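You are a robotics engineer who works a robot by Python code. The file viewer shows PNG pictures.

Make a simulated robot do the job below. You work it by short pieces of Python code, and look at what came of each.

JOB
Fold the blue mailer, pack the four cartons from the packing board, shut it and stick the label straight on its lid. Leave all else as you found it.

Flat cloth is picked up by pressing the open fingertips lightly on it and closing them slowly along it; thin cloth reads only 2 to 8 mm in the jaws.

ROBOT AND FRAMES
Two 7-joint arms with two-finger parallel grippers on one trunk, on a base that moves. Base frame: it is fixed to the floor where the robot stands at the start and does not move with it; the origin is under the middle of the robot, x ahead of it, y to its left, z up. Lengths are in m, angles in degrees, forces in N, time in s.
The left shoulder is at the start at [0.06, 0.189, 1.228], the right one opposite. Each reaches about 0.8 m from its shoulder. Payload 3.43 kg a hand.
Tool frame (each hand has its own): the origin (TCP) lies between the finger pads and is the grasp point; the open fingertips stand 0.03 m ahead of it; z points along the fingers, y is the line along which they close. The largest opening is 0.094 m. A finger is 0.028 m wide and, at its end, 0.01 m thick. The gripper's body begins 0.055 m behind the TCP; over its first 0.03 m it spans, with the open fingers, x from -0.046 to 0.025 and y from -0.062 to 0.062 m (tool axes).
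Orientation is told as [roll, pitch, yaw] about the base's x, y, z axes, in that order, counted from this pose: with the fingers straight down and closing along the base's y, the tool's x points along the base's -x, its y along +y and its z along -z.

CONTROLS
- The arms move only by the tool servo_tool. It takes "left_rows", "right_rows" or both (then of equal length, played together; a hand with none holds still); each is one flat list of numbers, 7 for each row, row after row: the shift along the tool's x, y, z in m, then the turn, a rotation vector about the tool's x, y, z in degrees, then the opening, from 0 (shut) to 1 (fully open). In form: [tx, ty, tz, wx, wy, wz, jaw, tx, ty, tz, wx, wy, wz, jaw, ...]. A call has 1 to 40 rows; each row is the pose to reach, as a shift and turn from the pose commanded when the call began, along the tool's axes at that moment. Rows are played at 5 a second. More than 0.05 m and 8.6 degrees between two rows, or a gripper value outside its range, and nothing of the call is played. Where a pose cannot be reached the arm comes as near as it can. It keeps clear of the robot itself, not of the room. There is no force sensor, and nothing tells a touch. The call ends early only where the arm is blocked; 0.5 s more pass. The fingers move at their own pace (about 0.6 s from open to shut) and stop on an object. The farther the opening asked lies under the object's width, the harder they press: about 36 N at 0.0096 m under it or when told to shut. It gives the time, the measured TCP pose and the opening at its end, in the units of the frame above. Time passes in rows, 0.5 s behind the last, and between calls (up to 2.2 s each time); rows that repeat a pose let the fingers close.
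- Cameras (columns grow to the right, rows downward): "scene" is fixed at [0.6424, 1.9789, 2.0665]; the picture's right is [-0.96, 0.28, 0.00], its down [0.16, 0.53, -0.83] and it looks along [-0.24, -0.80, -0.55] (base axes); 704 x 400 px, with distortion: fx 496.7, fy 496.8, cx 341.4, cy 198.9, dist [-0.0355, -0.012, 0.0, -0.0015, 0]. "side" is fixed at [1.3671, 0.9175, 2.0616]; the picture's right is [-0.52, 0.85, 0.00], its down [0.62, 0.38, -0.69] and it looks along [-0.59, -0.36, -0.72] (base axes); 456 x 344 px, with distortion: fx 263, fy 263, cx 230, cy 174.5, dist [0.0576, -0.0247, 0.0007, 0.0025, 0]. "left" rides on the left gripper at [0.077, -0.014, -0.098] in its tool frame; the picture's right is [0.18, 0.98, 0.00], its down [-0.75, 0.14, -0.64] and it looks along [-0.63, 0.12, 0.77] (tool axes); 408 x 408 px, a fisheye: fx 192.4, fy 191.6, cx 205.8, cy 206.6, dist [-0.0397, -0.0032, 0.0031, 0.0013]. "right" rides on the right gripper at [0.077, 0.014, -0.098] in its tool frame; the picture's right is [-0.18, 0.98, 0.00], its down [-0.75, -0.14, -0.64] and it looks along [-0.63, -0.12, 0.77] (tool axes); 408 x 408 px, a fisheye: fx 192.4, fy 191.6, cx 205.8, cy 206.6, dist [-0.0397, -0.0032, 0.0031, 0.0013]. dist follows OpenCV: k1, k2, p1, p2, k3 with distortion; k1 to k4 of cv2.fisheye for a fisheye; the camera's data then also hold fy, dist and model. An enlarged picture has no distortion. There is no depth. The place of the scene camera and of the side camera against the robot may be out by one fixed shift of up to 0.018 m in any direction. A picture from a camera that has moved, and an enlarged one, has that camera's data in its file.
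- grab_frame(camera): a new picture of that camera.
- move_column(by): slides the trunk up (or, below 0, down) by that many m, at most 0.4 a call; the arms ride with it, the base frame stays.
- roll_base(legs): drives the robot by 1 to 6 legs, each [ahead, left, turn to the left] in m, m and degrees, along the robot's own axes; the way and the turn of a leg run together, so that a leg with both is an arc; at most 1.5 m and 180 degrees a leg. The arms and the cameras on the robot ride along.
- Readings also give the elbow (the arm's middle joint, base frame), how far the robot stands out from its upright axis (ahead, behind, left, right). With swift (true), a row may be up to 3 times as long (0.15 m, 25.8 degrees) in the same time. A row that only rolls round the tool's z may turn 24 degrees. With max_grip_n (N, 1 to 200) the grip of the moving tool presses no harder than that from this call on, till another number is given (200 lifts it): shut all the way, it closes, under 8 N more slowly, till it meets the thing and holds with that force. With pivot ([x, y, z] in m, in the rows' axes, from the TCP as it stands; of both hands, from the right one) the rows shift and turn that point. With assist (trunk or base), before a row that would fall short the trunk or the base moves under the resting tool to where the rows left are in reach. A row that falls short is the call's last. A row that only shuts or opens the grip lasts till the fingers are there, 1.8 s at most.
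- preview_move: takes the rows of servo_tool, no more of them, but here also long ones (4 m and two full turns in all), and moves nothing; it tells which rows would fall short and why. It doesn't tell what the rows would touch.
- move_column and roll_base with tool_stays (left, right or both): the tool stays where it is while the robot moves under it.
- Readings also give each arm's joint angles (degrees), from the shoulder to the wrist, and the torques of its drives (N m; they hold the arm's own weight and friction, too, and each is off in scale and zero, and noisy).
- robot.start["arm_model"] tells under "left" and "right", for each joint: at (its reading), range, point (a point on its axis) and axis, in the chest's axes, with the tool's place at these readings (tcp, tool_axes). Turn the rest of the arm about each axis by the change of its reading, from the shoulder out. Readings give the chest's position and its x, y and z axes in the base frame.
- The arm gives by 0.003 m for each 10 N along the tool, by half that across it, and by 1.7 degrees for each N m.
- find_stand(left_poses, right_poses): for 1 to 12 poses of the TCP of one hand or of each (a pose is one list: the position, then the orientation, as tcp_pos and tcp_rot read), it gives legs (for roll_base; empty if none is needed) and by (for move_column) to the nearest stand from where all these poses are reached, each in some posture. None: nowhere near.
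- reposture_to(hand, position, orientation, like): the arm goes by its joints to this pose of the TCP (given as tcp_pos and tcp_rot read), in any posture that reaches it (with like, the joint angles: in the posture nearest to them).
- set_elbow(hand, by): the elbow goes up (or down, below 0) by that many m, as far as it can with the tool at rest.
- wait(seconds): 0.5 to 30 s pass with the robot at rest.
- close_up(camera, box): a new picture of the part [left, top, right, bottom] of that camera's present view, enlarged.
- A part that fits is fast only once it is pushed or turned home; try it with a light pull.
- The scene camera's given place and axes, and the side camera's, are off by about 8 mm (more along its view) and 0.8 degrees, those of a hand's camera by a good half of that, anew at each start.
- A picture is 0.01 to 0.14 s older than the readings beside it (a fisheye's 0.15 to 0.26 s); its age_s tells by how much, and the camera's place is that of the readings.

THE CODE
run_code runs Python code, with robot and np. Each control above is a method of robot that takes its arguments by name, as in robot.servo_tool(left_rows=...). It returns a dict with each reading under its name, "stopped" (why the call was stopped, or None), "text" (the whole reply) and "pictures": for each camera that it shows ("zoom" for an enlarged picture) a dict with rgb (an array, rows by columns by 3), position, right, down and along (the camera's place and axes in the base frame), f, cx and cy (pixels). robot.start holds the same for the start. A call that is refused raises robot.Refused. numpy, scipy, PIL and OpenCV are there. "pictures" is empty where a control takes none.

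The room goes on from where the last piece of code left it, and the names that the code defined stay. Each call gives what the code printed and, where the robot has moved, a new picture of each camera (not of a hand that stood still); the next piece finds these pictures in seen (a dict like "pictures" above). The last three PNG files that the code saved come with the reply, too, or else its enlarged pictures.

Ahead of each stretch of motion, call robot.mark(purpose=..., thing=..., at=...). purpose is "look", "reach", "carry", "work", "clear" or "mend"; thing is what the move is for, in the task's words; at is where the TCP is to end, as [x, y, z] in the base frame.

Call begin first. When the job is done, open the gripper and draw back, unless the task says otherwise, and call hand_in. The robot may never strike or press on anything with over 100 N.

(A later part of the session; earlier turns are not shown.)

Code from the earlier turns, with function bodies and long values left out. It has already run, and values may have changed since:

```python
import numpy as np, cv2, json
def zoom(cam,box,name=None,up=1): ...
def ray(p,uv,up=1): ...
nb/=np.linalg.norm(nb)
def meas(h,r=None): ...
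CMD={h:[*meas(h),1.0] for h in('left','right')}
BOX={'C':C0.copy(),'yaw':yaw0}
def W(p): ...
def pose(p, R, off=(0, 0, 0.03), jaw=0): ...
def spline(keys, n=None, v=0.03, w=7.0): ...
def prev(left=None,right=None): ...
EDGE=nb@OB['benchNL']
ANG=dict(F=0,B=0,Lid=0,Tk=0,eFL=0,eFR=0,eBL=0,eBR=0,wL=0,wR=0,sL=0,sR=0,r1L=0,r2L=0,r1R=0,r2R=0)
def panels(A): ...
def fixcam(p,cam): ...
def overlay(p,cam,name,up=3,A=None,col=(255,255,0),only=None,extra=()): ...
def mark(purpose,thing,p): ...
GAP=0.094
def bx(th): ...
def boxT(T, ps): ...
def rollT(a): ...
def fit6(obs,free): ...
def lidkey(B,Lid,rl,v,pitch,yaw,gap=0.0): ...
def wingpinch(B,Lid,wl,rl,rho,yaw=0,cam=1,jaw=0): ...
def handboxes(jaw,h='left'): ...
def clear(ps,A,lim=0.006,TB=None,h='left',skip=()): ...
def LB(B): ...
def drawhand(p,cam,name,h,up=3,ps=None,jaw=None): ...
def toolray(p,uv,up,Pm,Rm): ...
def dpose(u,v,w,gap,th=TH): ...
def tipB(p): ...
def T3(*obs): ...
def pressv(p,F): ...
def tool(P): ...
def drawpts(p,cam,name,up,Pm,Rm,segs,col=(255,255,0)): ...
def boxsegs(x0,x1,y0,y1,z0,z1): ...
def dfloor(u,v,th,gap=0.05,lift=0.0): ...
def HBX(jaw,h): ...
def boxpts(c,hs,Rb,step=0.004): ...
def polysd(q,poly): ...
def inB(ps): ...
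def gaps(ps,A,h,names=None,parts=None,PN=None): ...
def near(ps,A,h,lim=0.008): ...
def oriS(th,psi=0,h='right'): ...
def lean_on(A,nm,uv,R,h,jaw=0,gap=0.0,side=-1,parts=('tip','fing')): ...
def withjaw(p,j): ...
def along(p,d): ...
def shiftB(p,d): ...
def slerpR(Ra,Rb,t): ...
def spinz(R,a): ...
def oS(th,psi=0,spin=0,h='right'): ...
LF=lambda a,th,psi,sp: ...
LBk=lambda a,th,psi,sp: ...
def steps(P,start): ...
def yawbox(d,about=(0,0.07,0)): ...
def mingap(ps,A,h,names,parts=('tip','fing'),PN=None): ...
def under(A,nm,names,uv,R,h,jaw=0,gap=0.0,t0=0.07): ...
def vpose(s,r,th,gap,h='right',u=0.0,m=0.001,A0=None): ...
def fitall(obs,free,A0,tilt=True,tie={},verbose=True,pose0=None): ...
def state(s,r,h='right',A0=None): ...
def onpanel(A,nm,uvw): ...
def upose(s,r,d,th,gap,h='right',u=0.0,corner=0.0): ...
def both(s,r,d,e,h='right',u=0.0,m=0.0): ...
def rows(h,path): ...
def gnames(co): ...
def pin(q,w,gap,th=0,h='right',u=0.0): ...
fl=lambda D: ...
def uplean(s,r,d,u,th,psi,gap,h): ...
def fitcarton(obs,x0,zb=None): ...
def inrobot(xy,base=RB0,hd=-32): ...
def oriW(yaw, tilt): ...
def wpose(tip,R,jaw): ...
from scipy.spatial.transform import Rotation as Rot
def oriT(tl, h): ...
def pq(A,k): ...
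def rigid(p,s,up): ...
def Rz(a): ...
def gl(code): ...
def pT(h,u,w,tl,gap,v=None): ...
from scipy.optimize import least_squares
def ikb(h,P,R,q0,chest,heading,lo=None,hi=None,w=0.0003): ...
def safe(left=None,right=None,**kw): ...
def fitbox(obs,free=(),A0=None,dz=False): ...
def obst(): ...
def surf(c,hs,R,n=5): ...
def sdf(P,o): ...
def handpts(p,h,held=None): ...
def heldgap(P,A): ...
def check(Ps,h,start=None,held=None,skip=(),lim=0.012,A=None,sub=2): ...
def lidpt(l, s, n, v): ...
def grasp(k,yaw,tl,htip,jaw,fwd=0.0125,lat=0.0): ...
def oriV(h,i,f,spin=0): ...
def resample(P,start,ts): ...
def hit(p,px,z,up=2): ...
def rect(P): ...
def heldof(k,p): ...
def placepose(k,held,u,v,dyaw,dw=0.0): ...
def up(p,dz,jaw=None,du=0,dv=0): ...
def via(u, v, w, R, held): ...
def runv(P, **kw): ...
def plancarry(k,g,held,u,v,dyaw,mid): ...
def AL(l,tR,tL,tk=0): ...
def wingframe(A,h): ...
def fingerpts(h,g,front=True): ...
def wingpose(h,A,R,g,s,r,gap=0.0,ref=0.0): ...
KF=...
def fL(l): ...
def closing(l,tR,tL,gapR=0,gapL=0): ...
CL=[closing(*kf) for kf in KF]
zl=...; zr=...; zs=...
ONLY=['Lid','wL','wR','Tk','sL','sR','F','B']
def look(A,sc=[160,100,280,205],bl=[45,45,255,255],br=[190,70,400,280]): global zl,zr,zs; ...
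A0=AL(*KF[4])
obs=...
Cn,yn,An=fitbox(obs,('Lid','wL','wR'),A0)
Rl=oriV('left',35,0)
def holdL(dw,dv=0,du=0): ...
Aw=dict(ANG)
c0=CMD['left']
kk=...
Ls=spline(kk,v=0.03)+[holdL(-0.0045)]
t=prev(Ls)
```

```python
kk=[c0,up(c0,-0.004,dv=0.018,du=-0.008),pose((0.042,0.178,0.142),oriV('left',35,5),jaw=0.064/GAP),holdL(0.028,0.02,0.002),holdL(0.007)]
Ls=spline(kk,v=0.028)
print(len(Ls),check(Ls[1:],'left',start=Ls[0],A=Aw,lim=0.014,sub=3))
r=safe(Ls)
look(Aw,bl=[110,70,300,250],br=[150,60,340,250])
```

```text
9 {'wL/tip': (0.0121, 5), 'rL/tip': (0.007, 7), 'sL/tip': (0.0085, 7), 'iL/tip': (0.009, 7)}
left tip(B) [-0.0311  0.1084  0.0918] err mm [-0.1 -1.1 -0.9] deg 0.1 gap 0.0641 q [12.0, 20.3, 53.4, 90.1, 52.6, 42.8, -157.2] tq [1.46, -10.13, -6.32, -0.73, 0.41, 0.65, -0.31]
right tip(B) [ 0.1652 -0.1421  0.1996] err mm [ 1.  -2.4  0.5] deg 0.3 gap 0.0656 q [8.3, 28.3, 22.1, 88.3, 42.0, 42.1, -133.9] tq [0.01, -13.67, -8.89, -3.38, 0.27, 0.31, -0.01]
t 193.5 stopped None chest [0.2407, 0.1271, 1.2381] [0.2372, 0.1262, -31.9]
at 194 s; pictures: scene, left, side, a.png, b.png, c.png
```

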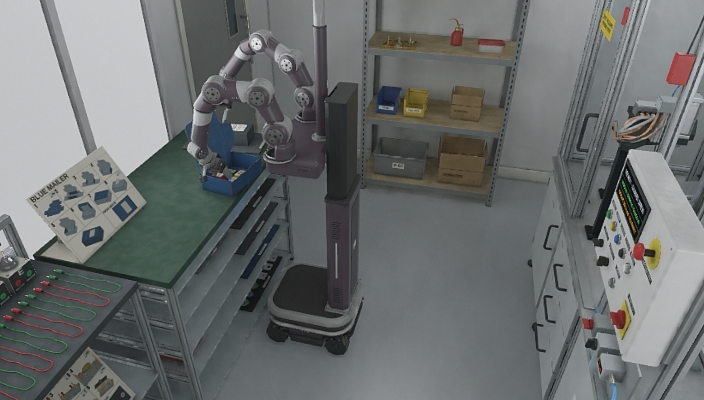

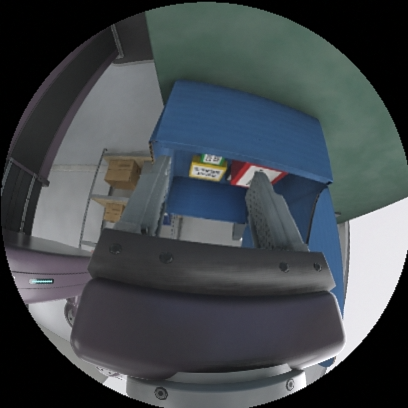

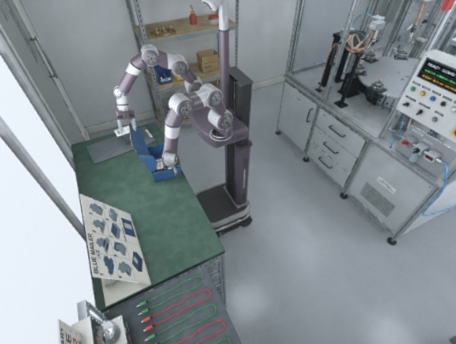

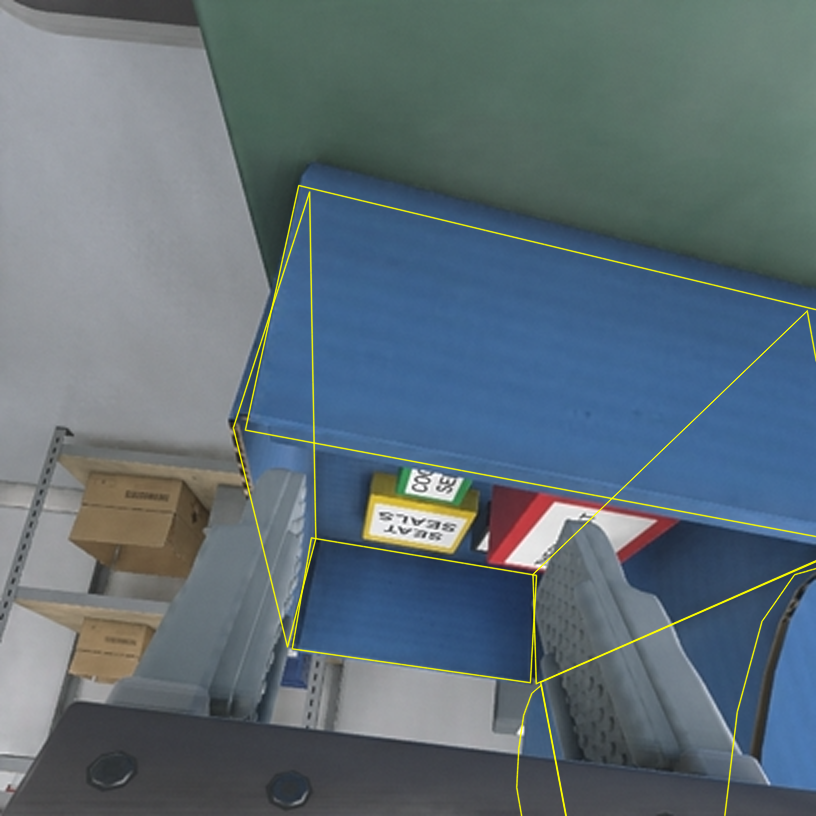

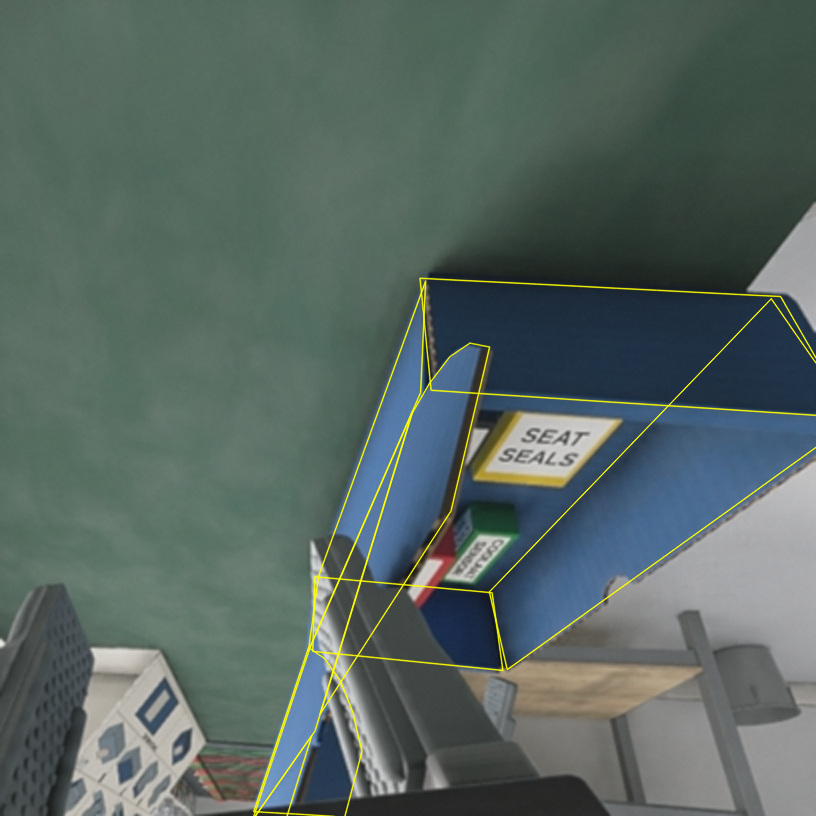

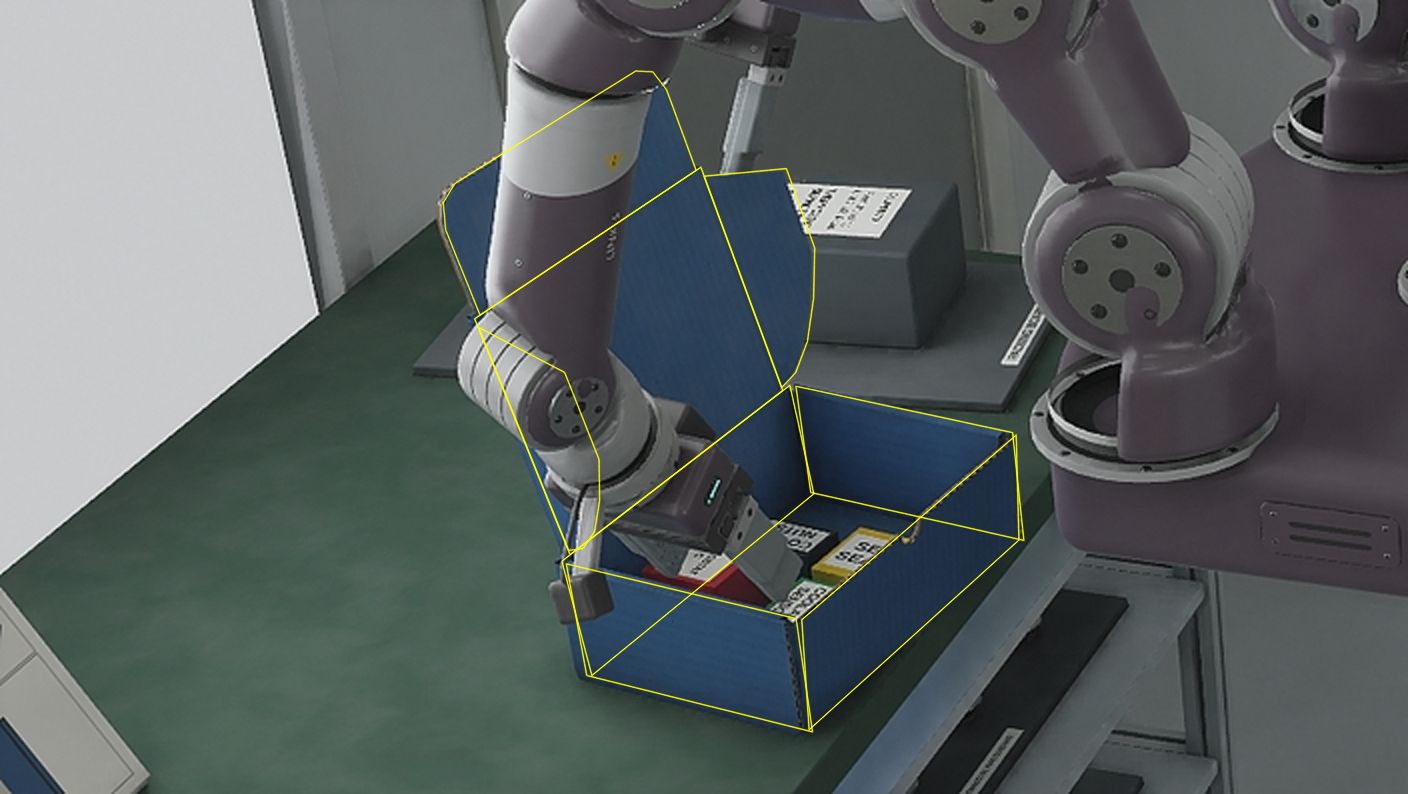

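```python
BOX['C']=W((-0.0005,0.0012,0))
mark('mend','blue mailer: hold it by the left wall',holdL(-0.004,0.001))
r=safe([holdL(0.001,0.001),holdL(-0.004,0.001)])
def foldR(l,tR,r=0.056,gap=0,s=0.113):
    A=AL(l,tR,76); iR=float(np.interp(tR,[10,90],[22,29]))
    return wingpose('right',A,oriV('right',iR,float(np.interp(tR,[10,90],[12,8]))),0.066,s,r,gap,ref=0.009)
FK=[(105,4,0.042,0.002),(104.5,4.5,0.056,0.001),(100,8,0.056,0),(97.5,14,0.056,0),(97,22,0.056,0),(97,32,0.056,0)]
Rs=[foldR(*k) for k in FK]
print([tipB(p).tolist() for p in Rs]); print(prev(None,Rs))
for k,p in zip(FK,Rs): print(k,{n:round(float(v),4) for n,v in gaps(p,AL(k[0],k[1],76),'right').items() if v<0.01})
```

```text
left tip(B) [-0.0321  0.1101  0.0848] err mm [-1.1 -0.3  3. ] deg 0.3 gap 0.0637 q [12.8, 21.7, 53.8, 88.8, 52.7, 42.9, -158.2] tq [1.49, -6.18, -4.92, -0.42, -0.49, -0.74, -0.2]
right tip(B) [ 0.1642 -0.1426  0.1994] err mm [-0.5 -1.7  0.3] deg 0.4 gap 0.0653 q [8.3, 28.4, 22.1, 88.3, 42.1, 42.1, -133.9] tq [0.12, -12.46, -9.07, -3.74, 0.08, 0.31, 0.03]
t 194.4 stopped None chest [0.2387, 0.1263, 1.2389] [0.2371, 0.1262, -31.9]
[[0.1649, -0.1672, 0.1875], [0.1595, -0.181, 0.1889], [0.1449, -0.1807, 0.1922], [0.133, -0.1799, 0.1935], [0.1235, -0.1775, 0.1942], [0.1135, -0.1728, 0.1949]]
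every row is in reach
(105, 4, 0.042, 0.002) {'wR/tip': 0.002, 'wR/fing': 0.0034}
(104.5, 4.5, 0.056, 0.001) {'wR/tip': 0.0011, 'wR/fing': 0.0097}
(100, 8, 0.056, 0) {'wR/tip': 0.0001}
(97.5, 14, 0.056, 0) {'wR/tip': 0.0001}
(97, 22, 0.056, 0) {'wR/tip': 0.0001}
(97, 32, 0.056, 0) {'wR/tip': 0.0}
at 194 s; pictures: scene, left, side
```

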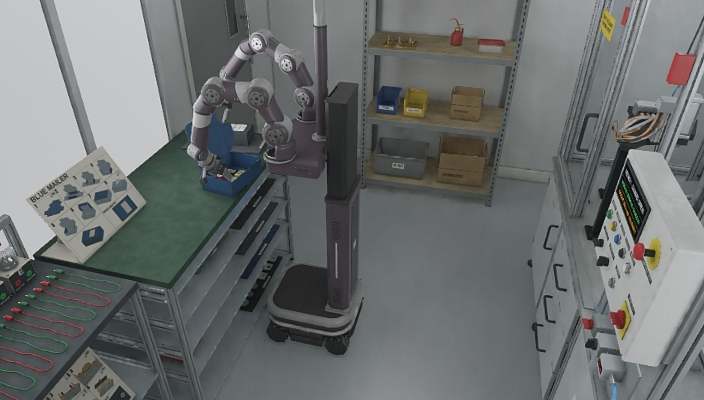

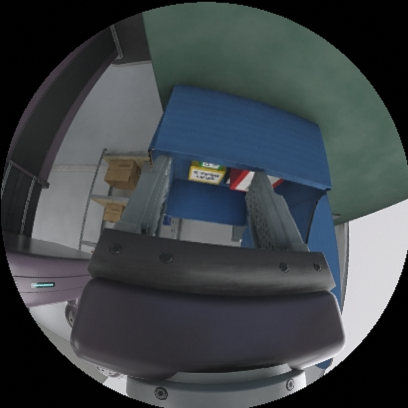

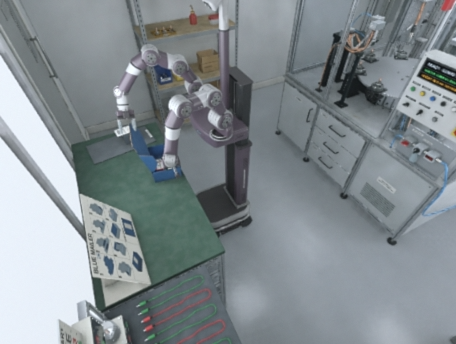

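```python
Rs=spline([CMD['right'],Rs[1]],n=2)+Rs[2:]
Ls=[holdL(-0.006,0.001)]*len(Rs)
mark('work','blue mailer: fold right lid wing',Rs[-1])
r=safe(Ls,Rs)
look(AL(97,32,74),bl=[110,70,300,250],br=[150,60,340,250])
```

```text
left tip(B) [-0.0309  0.1115  0.0855] err mm [0.  1.2 5.7] deg 0.3 gap 0.0637 q [12.9, 22.0, 53.6, 88.5, 52.4, 43.1, -157.9] tq [0.34, -5.3, -4.01, -0.31, -0.32, -1.73, -0.21]
right tip(B) [ 0.1124 -0.175   0.1943] err mm [-1.4 -2.2 -0.6] deg 0.8 gap 0.0653 q [12.0, 16.6, 29.1, 100.8, 48.3, 34.0, -138.3] tq [-0.64, -10.25, -8.39, -3.08, 0.22, 0.63, 0.1]
t 196.0 stopped None chest [0.2368, 0.1266, 1.2391] [0.2371, 0.1262, -31.9]
at 196 s; pictures: scene, right, side, a.png, b.png, c.png
```

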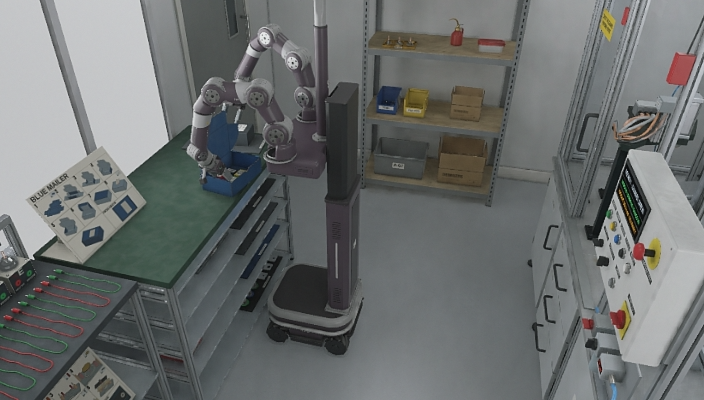

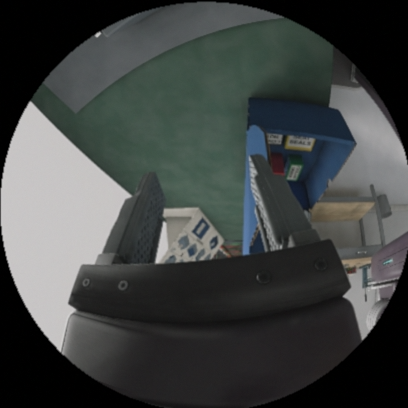

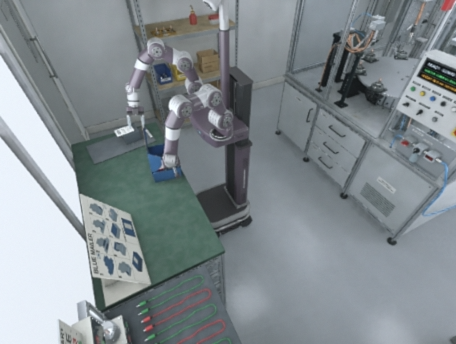

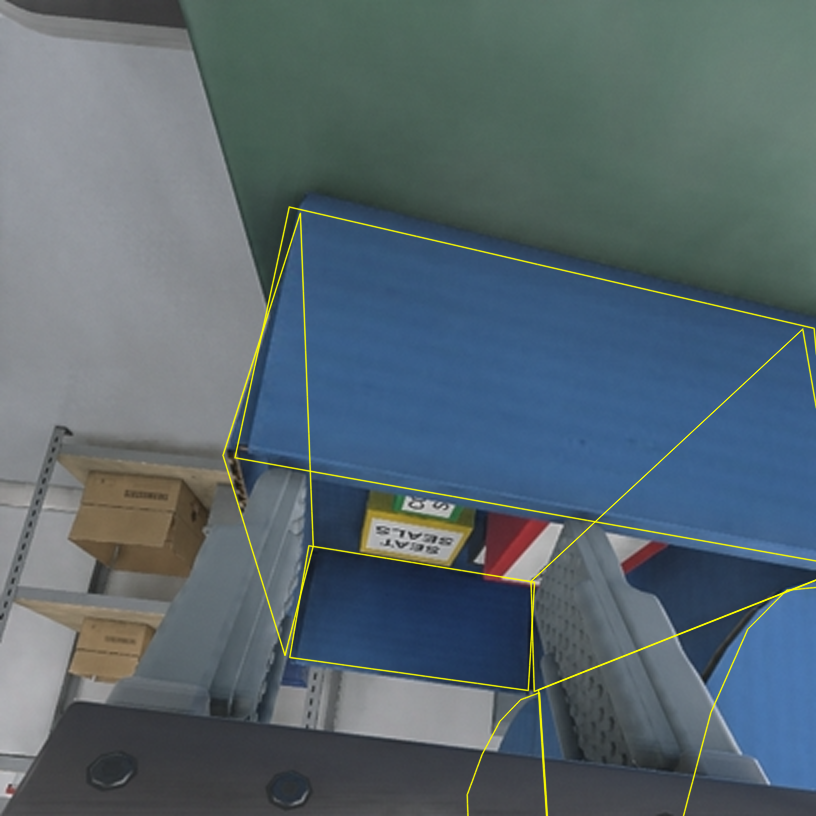

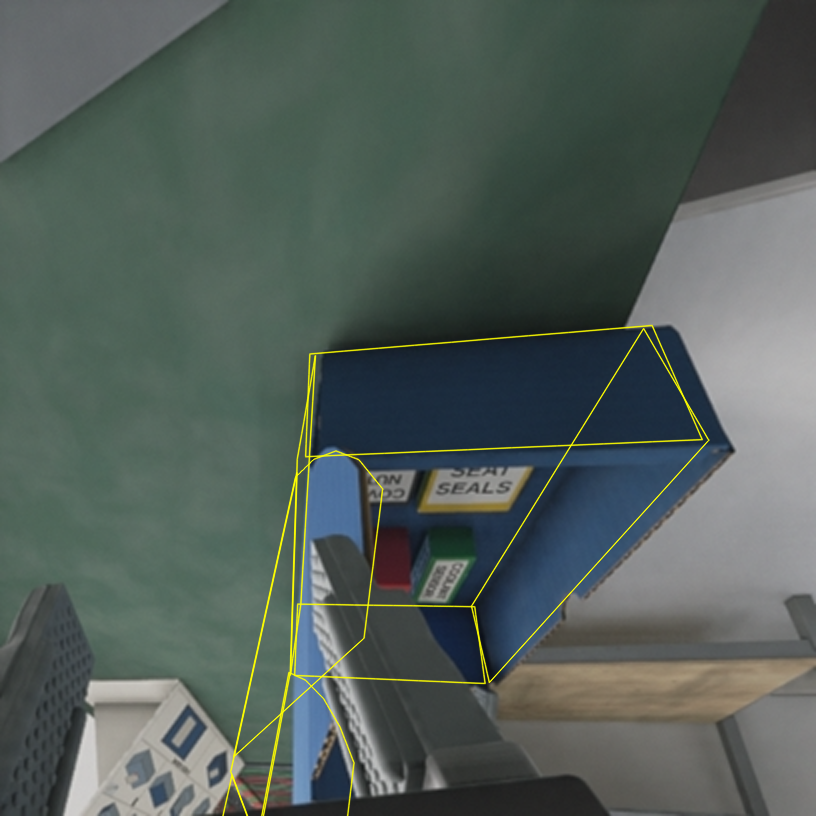

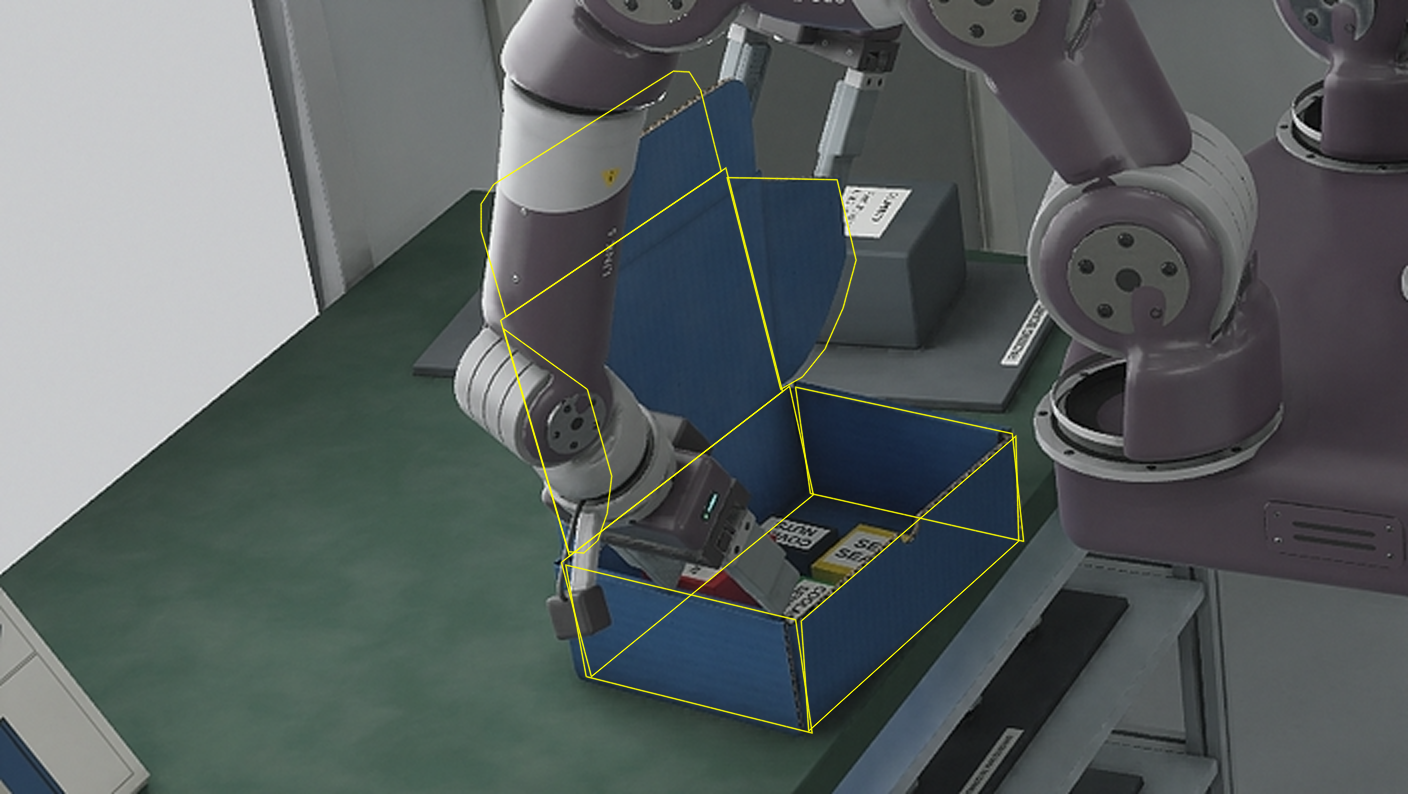

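```python
A0=AL(90,15,74)
obs=[(zs,'scene',2,[((-0.08,0.124,-0.003),(803,735)),((0.08,0.124,0.078),(554,566)),((-0.084,-0.122,0.077),(1008,433)),(('Lid',1),(757,177)),(('wR',5),(838,183)),(('Tk',3),(735,80))]),
(zl,'left',2,[((-0.08,0.124,-0.003),(307,194)),((-0.08,0.124,0.0765),(245,447))]),
(zr,'right',2,[((0.08,-0.124,-0.003),(320,353)),((-0.08,-0.124,-0.003),(672,326)),((-0.085,-0.122,0.0765),(733,451)),(('wR',4),(368,475))])]
Cn,yn,An=fitbox(obs,('Lid','wR'),A0)
Cs,ys=BOX['C'].copy(),BOX['yaw']
BOX['C']=Cn; BOX['yaw']=yn
print('l',95-An['Lid'])
for h in ('left','right'):
    p=(*meas(h),CMD[h][2]); print(h,tipB(p),{k:round(float(v),4) for k,v in gaps(p,An,h).items() if v<0.015})
overlay(zr,'right','b.png',2,An,only=ONLY)
zz=zoom('scene',[205,100,245,140],'t.png',1); overlay(zz,'scene','c.png',2,An,only=ONLY)
zz=zoom('side',[120,115,185,185],'t.png',1); overlay(zz,'side','a.png',2,An,only=ONLY)
```

```text
du,dv,dyaw,dz [-0.0017  0.0043 -1.8053  0.    ] {'Lid': np.float64(5.5), 'wR': np.float64(13.2)} res [1.1 0.4 1.9 0.4 1.3 2.1 4.4 2.2 1.3 2.9 2.6 3.1]
l 89.5396157067965
left [-0.0326  0.1063  0.0855] {'F/tip': 0.0093, 'eFL/tip': 0.0039, 'eBL/tip': 0.0124, 'wL/fing': 0.0045, 'wL/body': 0.0068, 'sL/tip': 0.0026, 'rL/tip': -0.0003, 'iL/tip': 0.0012}
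right [ 0.1197 -0.1755  0.1943] {'wR/tip': 0.0025, 'wR/fing': 0.0123}
at 196 s; pictures: c.png, t.png, a.png
```

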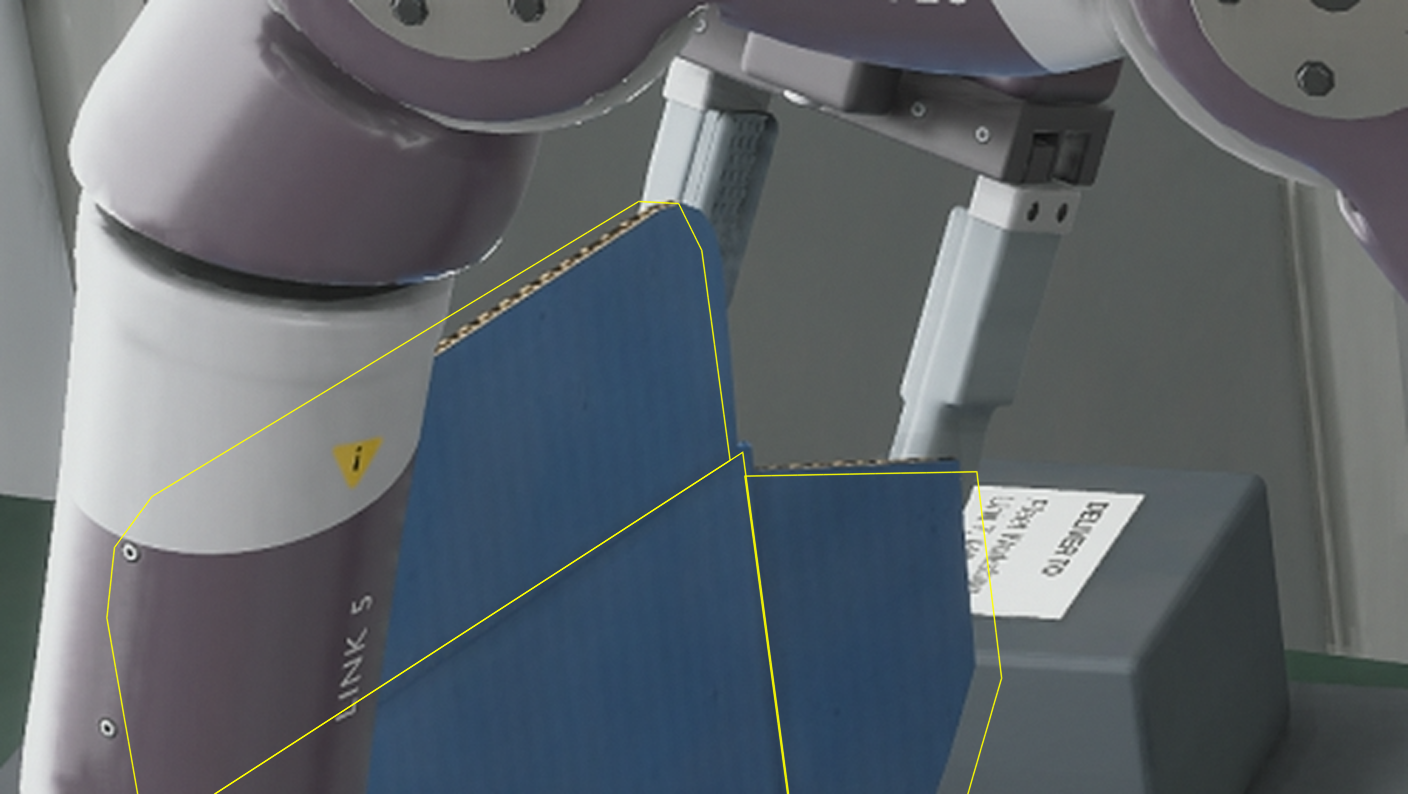

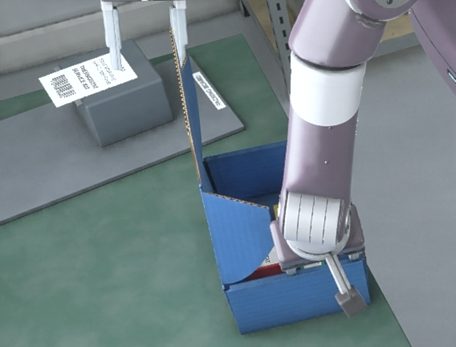

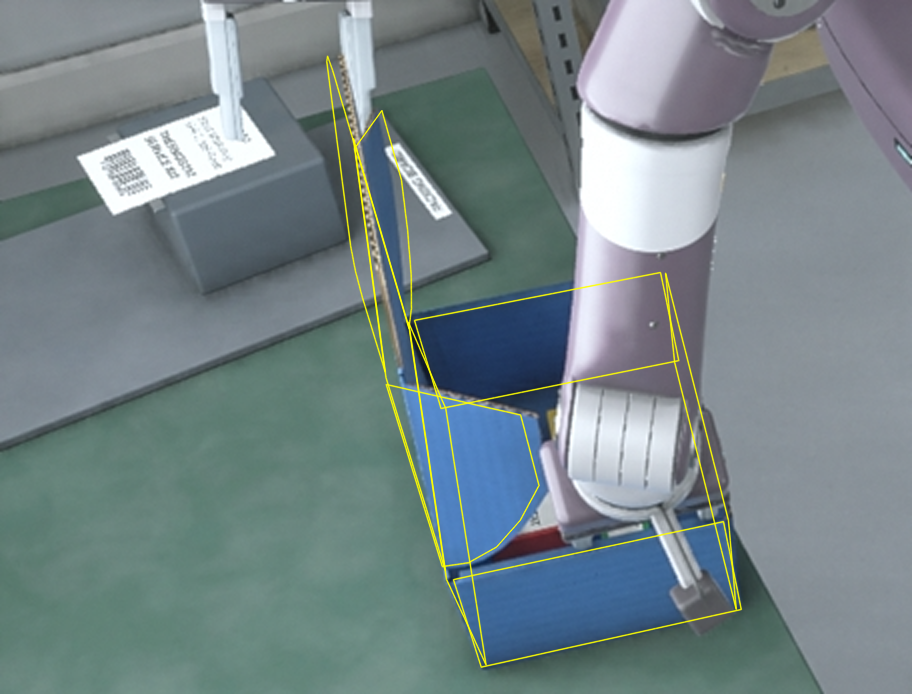

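```python
BOX['C']=Cs; BOX['yaw']=ys
print(tipB(CMD['right']))
FK=[(84,10,0.053,0),(82,18,0.053,0),(81,28,0.053,0),(81,40,0.053,0),(82,52,0.053,0)]
Rs=[foldR(*k) for k in FK]
print([tipB(p).tolist() for p in Rs])
mark('work','blue mailer: fold right lid wing',Rs[-1])
r=safe(None,Rs)
A=AL(82,52,74)
zr=zoom('right',[150,60,340,250],'t.png',1); overlay(zr,'right','b.png',2,A,only=ONLY)
zs=zoom('scene',[160,100,280,205],'t.png',1); overlay(zs,'scene','c.png',2,A,only=ONLY)
zz=zoom('side',[120,115,185,185],'t.png',1); overlay(zz,'side','a.png',2,A,only=ONLY)
```

```text
[ 0.1135 -0.1728  0.1949]
[[0.1084, -0.1771, 0.1921], [0.097, -0.1753, 0.1899], [0.0867, -0.1719, 0.1874], [0.0775, -0.1658, 0.1853], [0.0716, -0.158, 0.1844]]
left tip(B) [-0.0309  0.1114  0.085 ] err mm [0.2 1.1 5.2] deg 0.5 gap 0.0637 q [12.9, 22.2, 53.5, 88.4, 52.2, 43.3, -158.1] tq [1.14, -4.92, -3.98, -0.2, -0.24, -1.92, 0.01]
right tip(B) [ 0.0719 -0.1602  0.1846] err mm [ 0.3 -2.1  0.2] deg 0.5 gap 0.0655 q [10.9, 10.5, 35.2, 106.3, 55.9, 32.0, -145.1] tq [-1.03, -8.87, -7.81, -2.76, 0.23, 0.68, 0.09]
t 197.5 stopped None chest [0.2365, 0.1264, 1.2391] [0.2371, 0.1262, -31.9]
at 197 s; pictures: scene, right, side, c.png, t.png, a.png
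```

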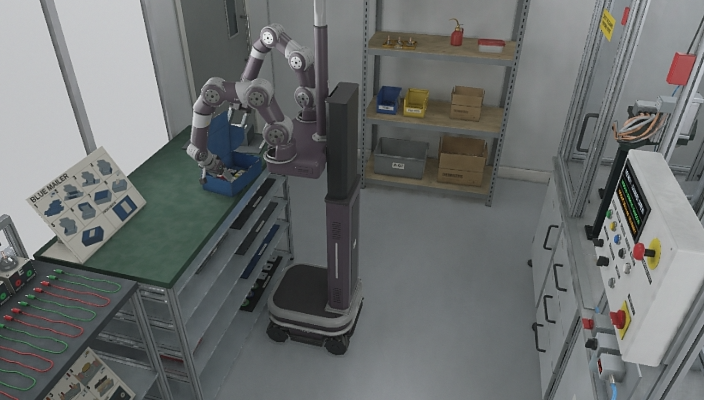

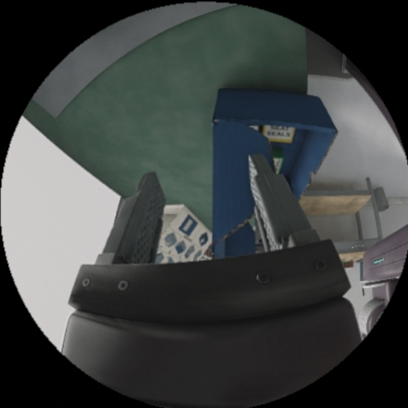

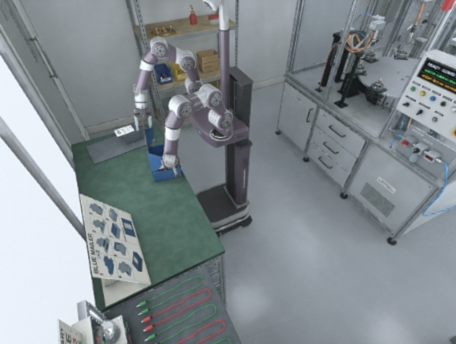

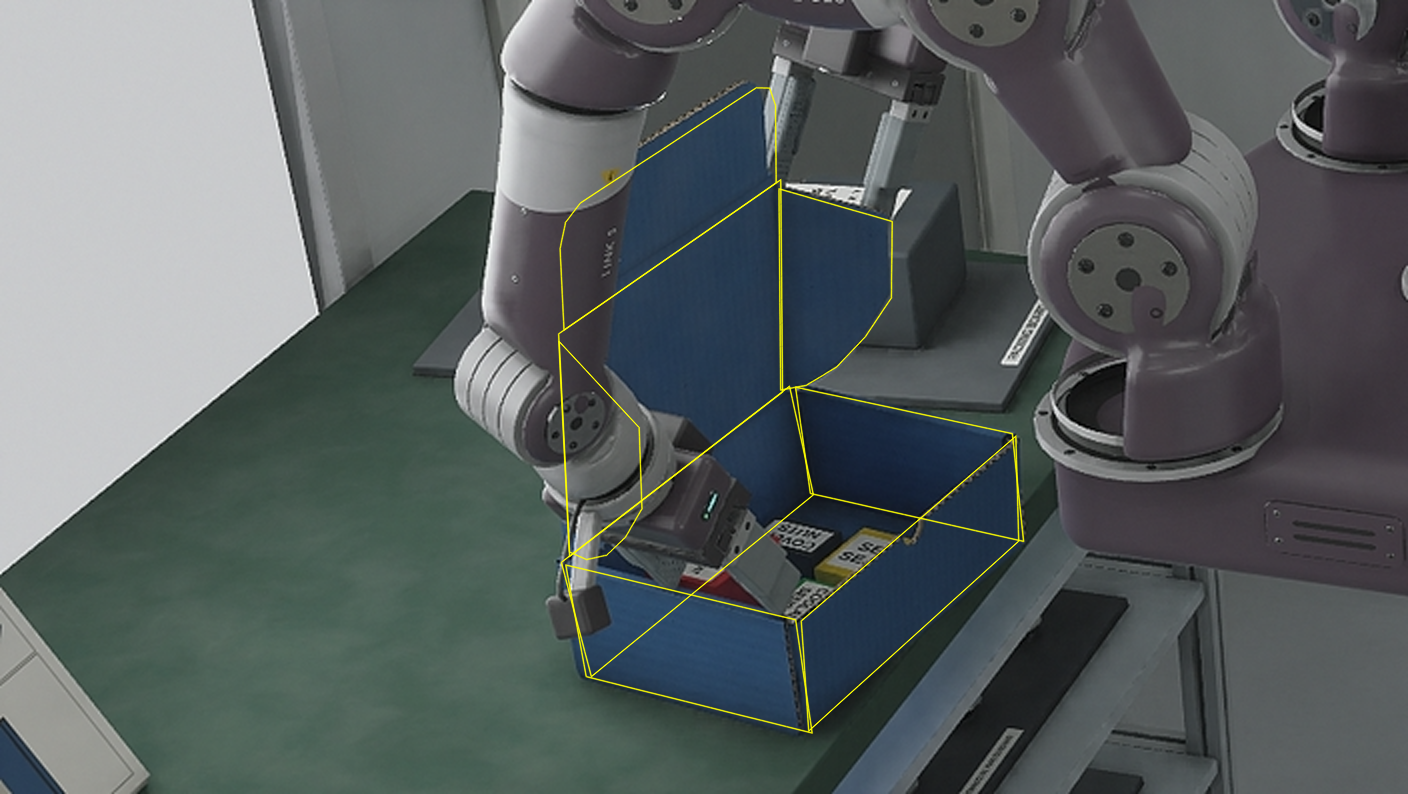

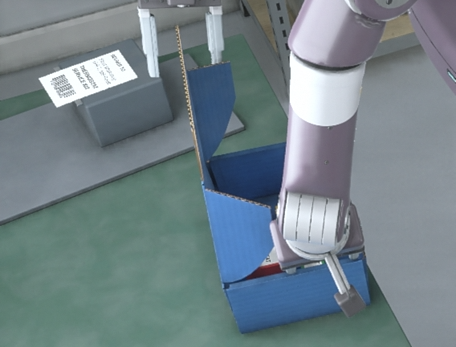

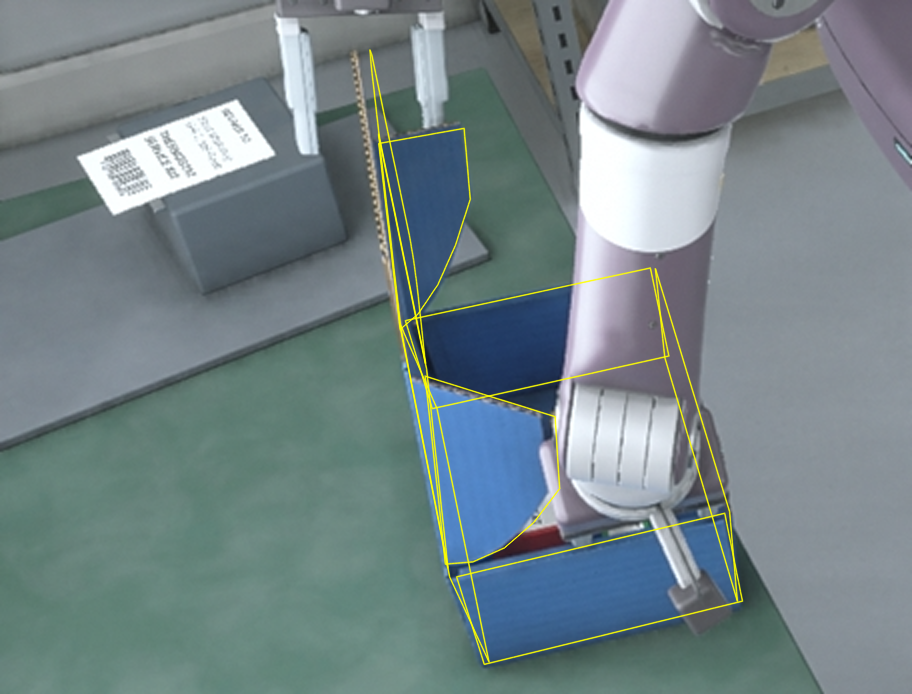

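```python
FK=[(85,67,0.055,0,0.111),(86,80,0.055,0,0.110),(87,93,0.055,0,0.110),(88,105,0.055,0,0.110)]
Rs=[foldR(*k) for k in FK]
print(tipB(CMD['right']),[tipB(p).tolist() for p in Rs])
for k,p in zip(FK,Rs): print(k,{n:round(float(v),4) for n,v in gaps(p,AL(k[0],k[1],76),'right').items() if v<0.012})
r=safe(None,Rs)
A=AL(88,105,74)
zz=zoom('side',[120,115,185,185],'t.png',1); zs=zoom('scene',[160,100,280,205],'t.png',1); zr=zoom('right',[150,60,340,250],'t.png',1)
overlay(zr,'right','b.png',2,A,only=ONLY); overlay(zs,'scene','c.png',2,A,only=ONLY); overlay(zz,'side','a.png',2,A,only=ONLY)
```

```text
[ 0.0716 -0.158   0.1844] [[0.0683, -0.1469, 0.1835], [0.0664, -0.1349, 0.1826], [0.0671, -0.1229, 0.183], [0.0699, -0.1133, 0.1841]]
(85, 67, 0.055, 0, 0.111) {'wR/tip': 0.0}
(86, 80, 0.055, 0, 0.11) {'wR/tip': -0.0}
(87, 93, 0.055, 0, 0.11) {'wR/tip': -0.0}
(88, 105, 0.055, 0, 0.11) {'Tk/gbox': 0.0107, 'wR/tip': 0.0}
left tip(B) [-0.0313  0.1123  0.0843] err mm [-0.3  1.9  4.5] deg 0.2 gap 0.0637 q [12.9, 22.1, 53.5, 88.5, 52.1, 43.1, -157.9] tq [0.7, -5.15, -3.61, -0.19, -0.04, -1.46, -0.15]
right tip(B) [ 0.0683 -0.1144  0.1849] err mm [-1.8 -1.1  0.8] deg 0.7 gap 0.066 q [5.2, 11.3, 36.1, 104.8, 60.1, 33.3, -143.2] tq [-0.62, -10.3, -7.94, -2.68, 0.43, 0.66, 0.02]
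t 198.6 stopped None chest [0.2371, 0.127, 1.2391] [0.2372, 0.1262, -31.9]
at 199 s; pictures: scene, right, side, b.png, c.png, a.png
```

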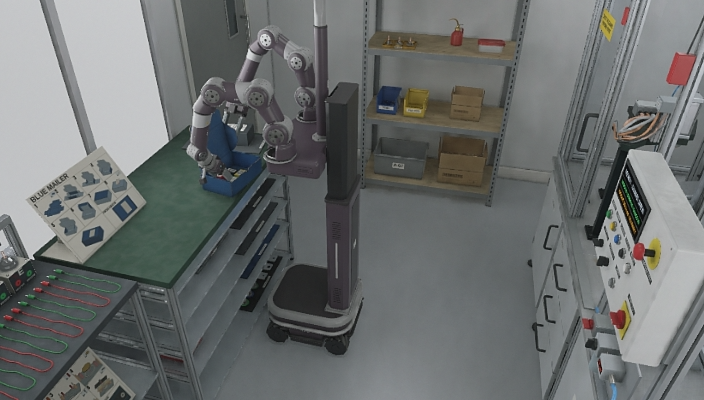

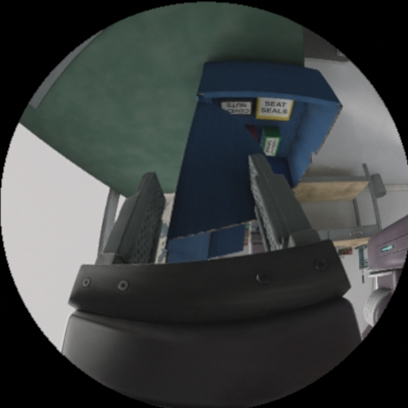

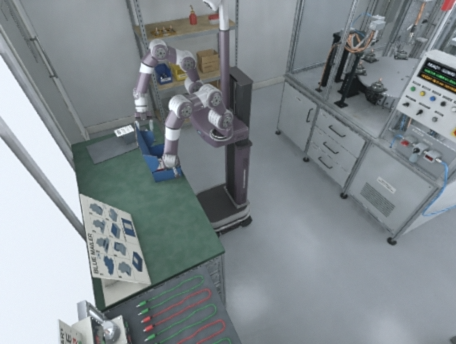

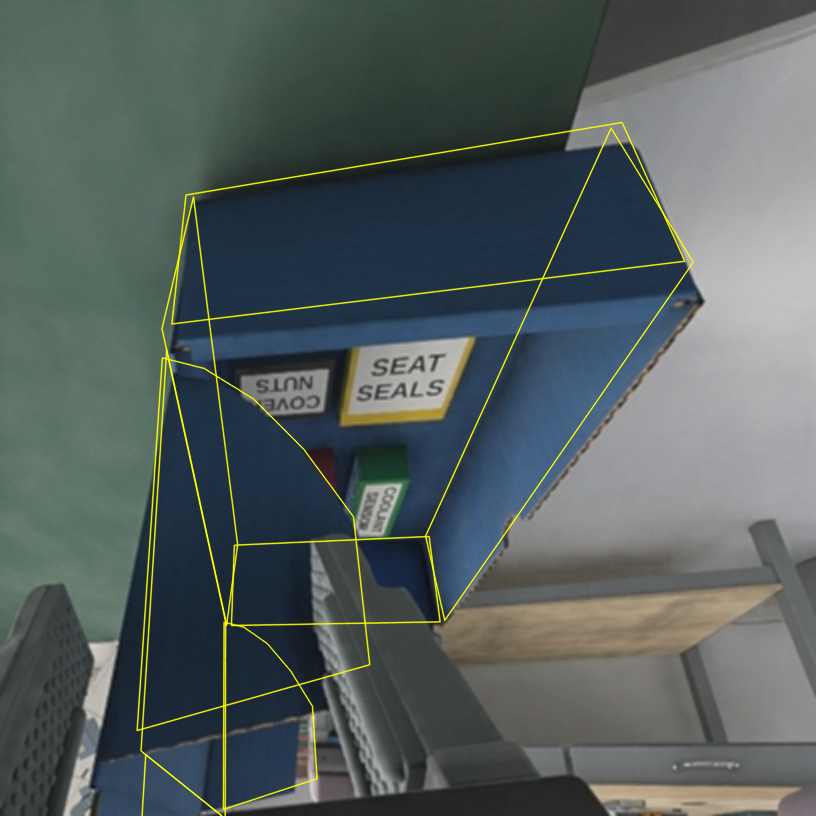

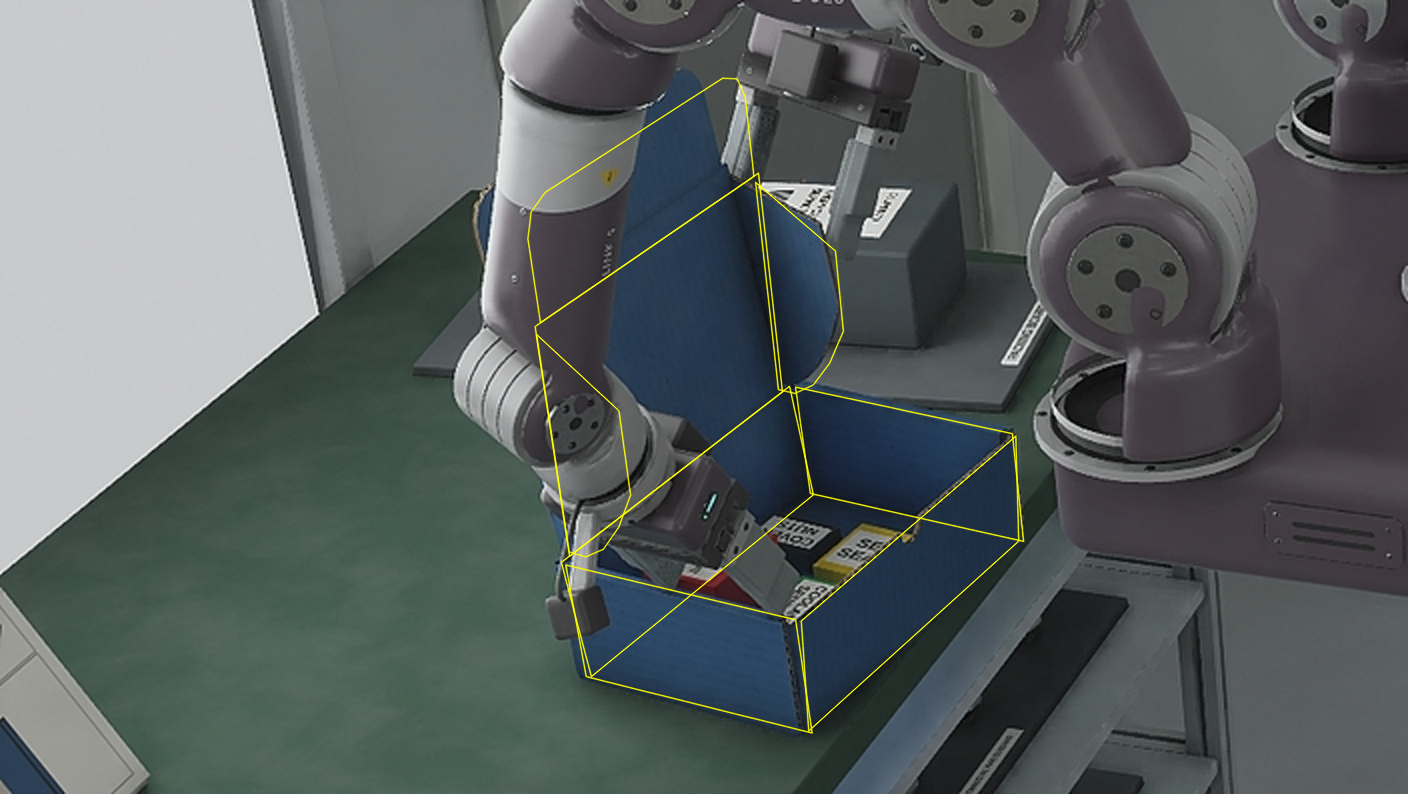

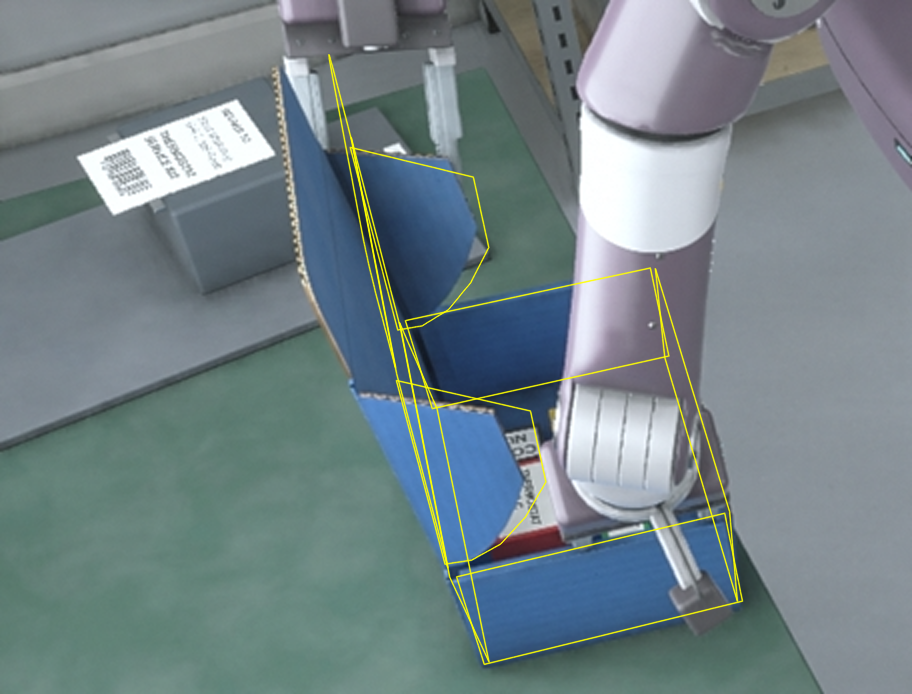

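```python
def fit2(obs,free,A0,tilt=True):
    A0=dict(A0); Cs=BOX['C'].copy(); ys=BOX['yaw']
    cams=[(fixcam(p,cam),up_,pts) for p,cam,up_,pts in obs]
    def tf(x):
        Rt=Rot.from_euler('xy',[x[3]*tilt,x[4]*tilt],degrees=True).as_matrix(); Rw=Rz(ys+x[2])@Rt
        C=Cs+Rz(ys)@np.array([x[0],x[1],0]); low=min((Rt@np.array([a,b,-0.003]))[2] for a in(-.08,.08) for b in (-.124,.124))
        return Rw,C+[0,0,-0.003-low]
    def f(x):
        A=dict(A0); A.update({k:A0[k]+x[5+i] for i,k in enumerate(free)})
        PN_=panels(A); Rw,C=tf(x); e=[]
        for p,up_,pts in cams:
            for q,px in pts:
                Q=np.array(PN_[q[0]][0][q[1]]) if isinstance(q[0],str) else np.array(q)
                P=C+Rw@Q; o_,dv=ray(p,px,up_); dv=dv/np.linalg.norm(dv); w_=P-o_
                e.append((w_-dv*(w_@dv))*1000/(1+0.7*np.linalg.norm(w_)))
        return np.r_[np.concatenate(e),x[3]*0.3,x[4]*0.6]
    s=least_squares(f,np.zeros(5+len(free))+1e-4,x_scale=[.001,.001,.3,.3,.3]+[1]*len(free),loss='soft_l1')
    x=s.x; A=dict(A0); A.update({k:A0[k]+x[5+i] for i,k in enumerate(free)})
    print('du,dv,dyaw,roll,pitch',np.round(x[:5],4),{k:round(A[k],1) for k in free},'l',round(180-A['B']-A['Lid'],1),'res',np.round(np.linalg.norm(f(x)[:-2].reshape(-1,3),axis=1),1))
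    return (*tf(x),A,x)
obs=[(zs,'scene',2,[((-0.08,0.124,-0.003),(803,735)),((0.08,0.124,0.078),(554,566)),((-0.084,-0.122,0.077),(1008,431)),(('Lid',1),(727,165))]),
(zr,'right',2,[((0.08,-0.124,-0.003),(192,199)),((-0.08,-0.124,-0.003),(638,143)),((-0.085,-0.122,0.0765),(704,301)),((0.08,-0.124,0.0765),(170,346)),(('wR',6),(97,762)),(('wR',4),(355,530))]),
(zz,'side',2,[(('Lid',2),(352,385)),(('wL',5),(493,412)),(('wL',4),(521,478)),(('wR',5),(447,158)),(('wR',4),(476,222)),((0.08,0.124,-0.003),(481,667)),((-0.08,0.124,-0.003),(739,611))])]
Rw,Cw,An,x=fit2(obs,('Lid','wR','wL'),AL(96,97,74))
def where(h,Rw,Cw,A,g):
    P,R=meas(h); poly,o_,e,d,n=wingframe(A,h); sg=-1 if h=='left' else 1
    for nm,yy in (('pad',g/2),('front',g/2+0.009)):
        q=Rw.T@(P+R@np.array([-0.0135,sg*yy,0.03])-Cw)-o_
        print(h,nm,'s,r,n',np.round([q@e,q@d,q@n-0.003],4))
where('right',Rw,Cw,An,0.066)
```

```text
du,dv,dyaw,roll,pitch [ 0.0002  0.0032 -1.6533 -1.8308  0.8952] {'Lid': np.float64(1.6), 'wR': np.float64(90.0), 'wL': np.float64(79.1)} l 93.4 res [1.1 0.5 1.8 0.6 0.7 1.  0.9 2.5 1.  1.6 2.1 1.  0.7 1.9 0.6 1.3 0.2]
right pad s,r,n [ 0.0984  0.0566 -0.0029]
right front s,r,n [ 0.0964  0.0654 -0.0026]
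at 199 s; pictures: none, as the robot has not moved
```

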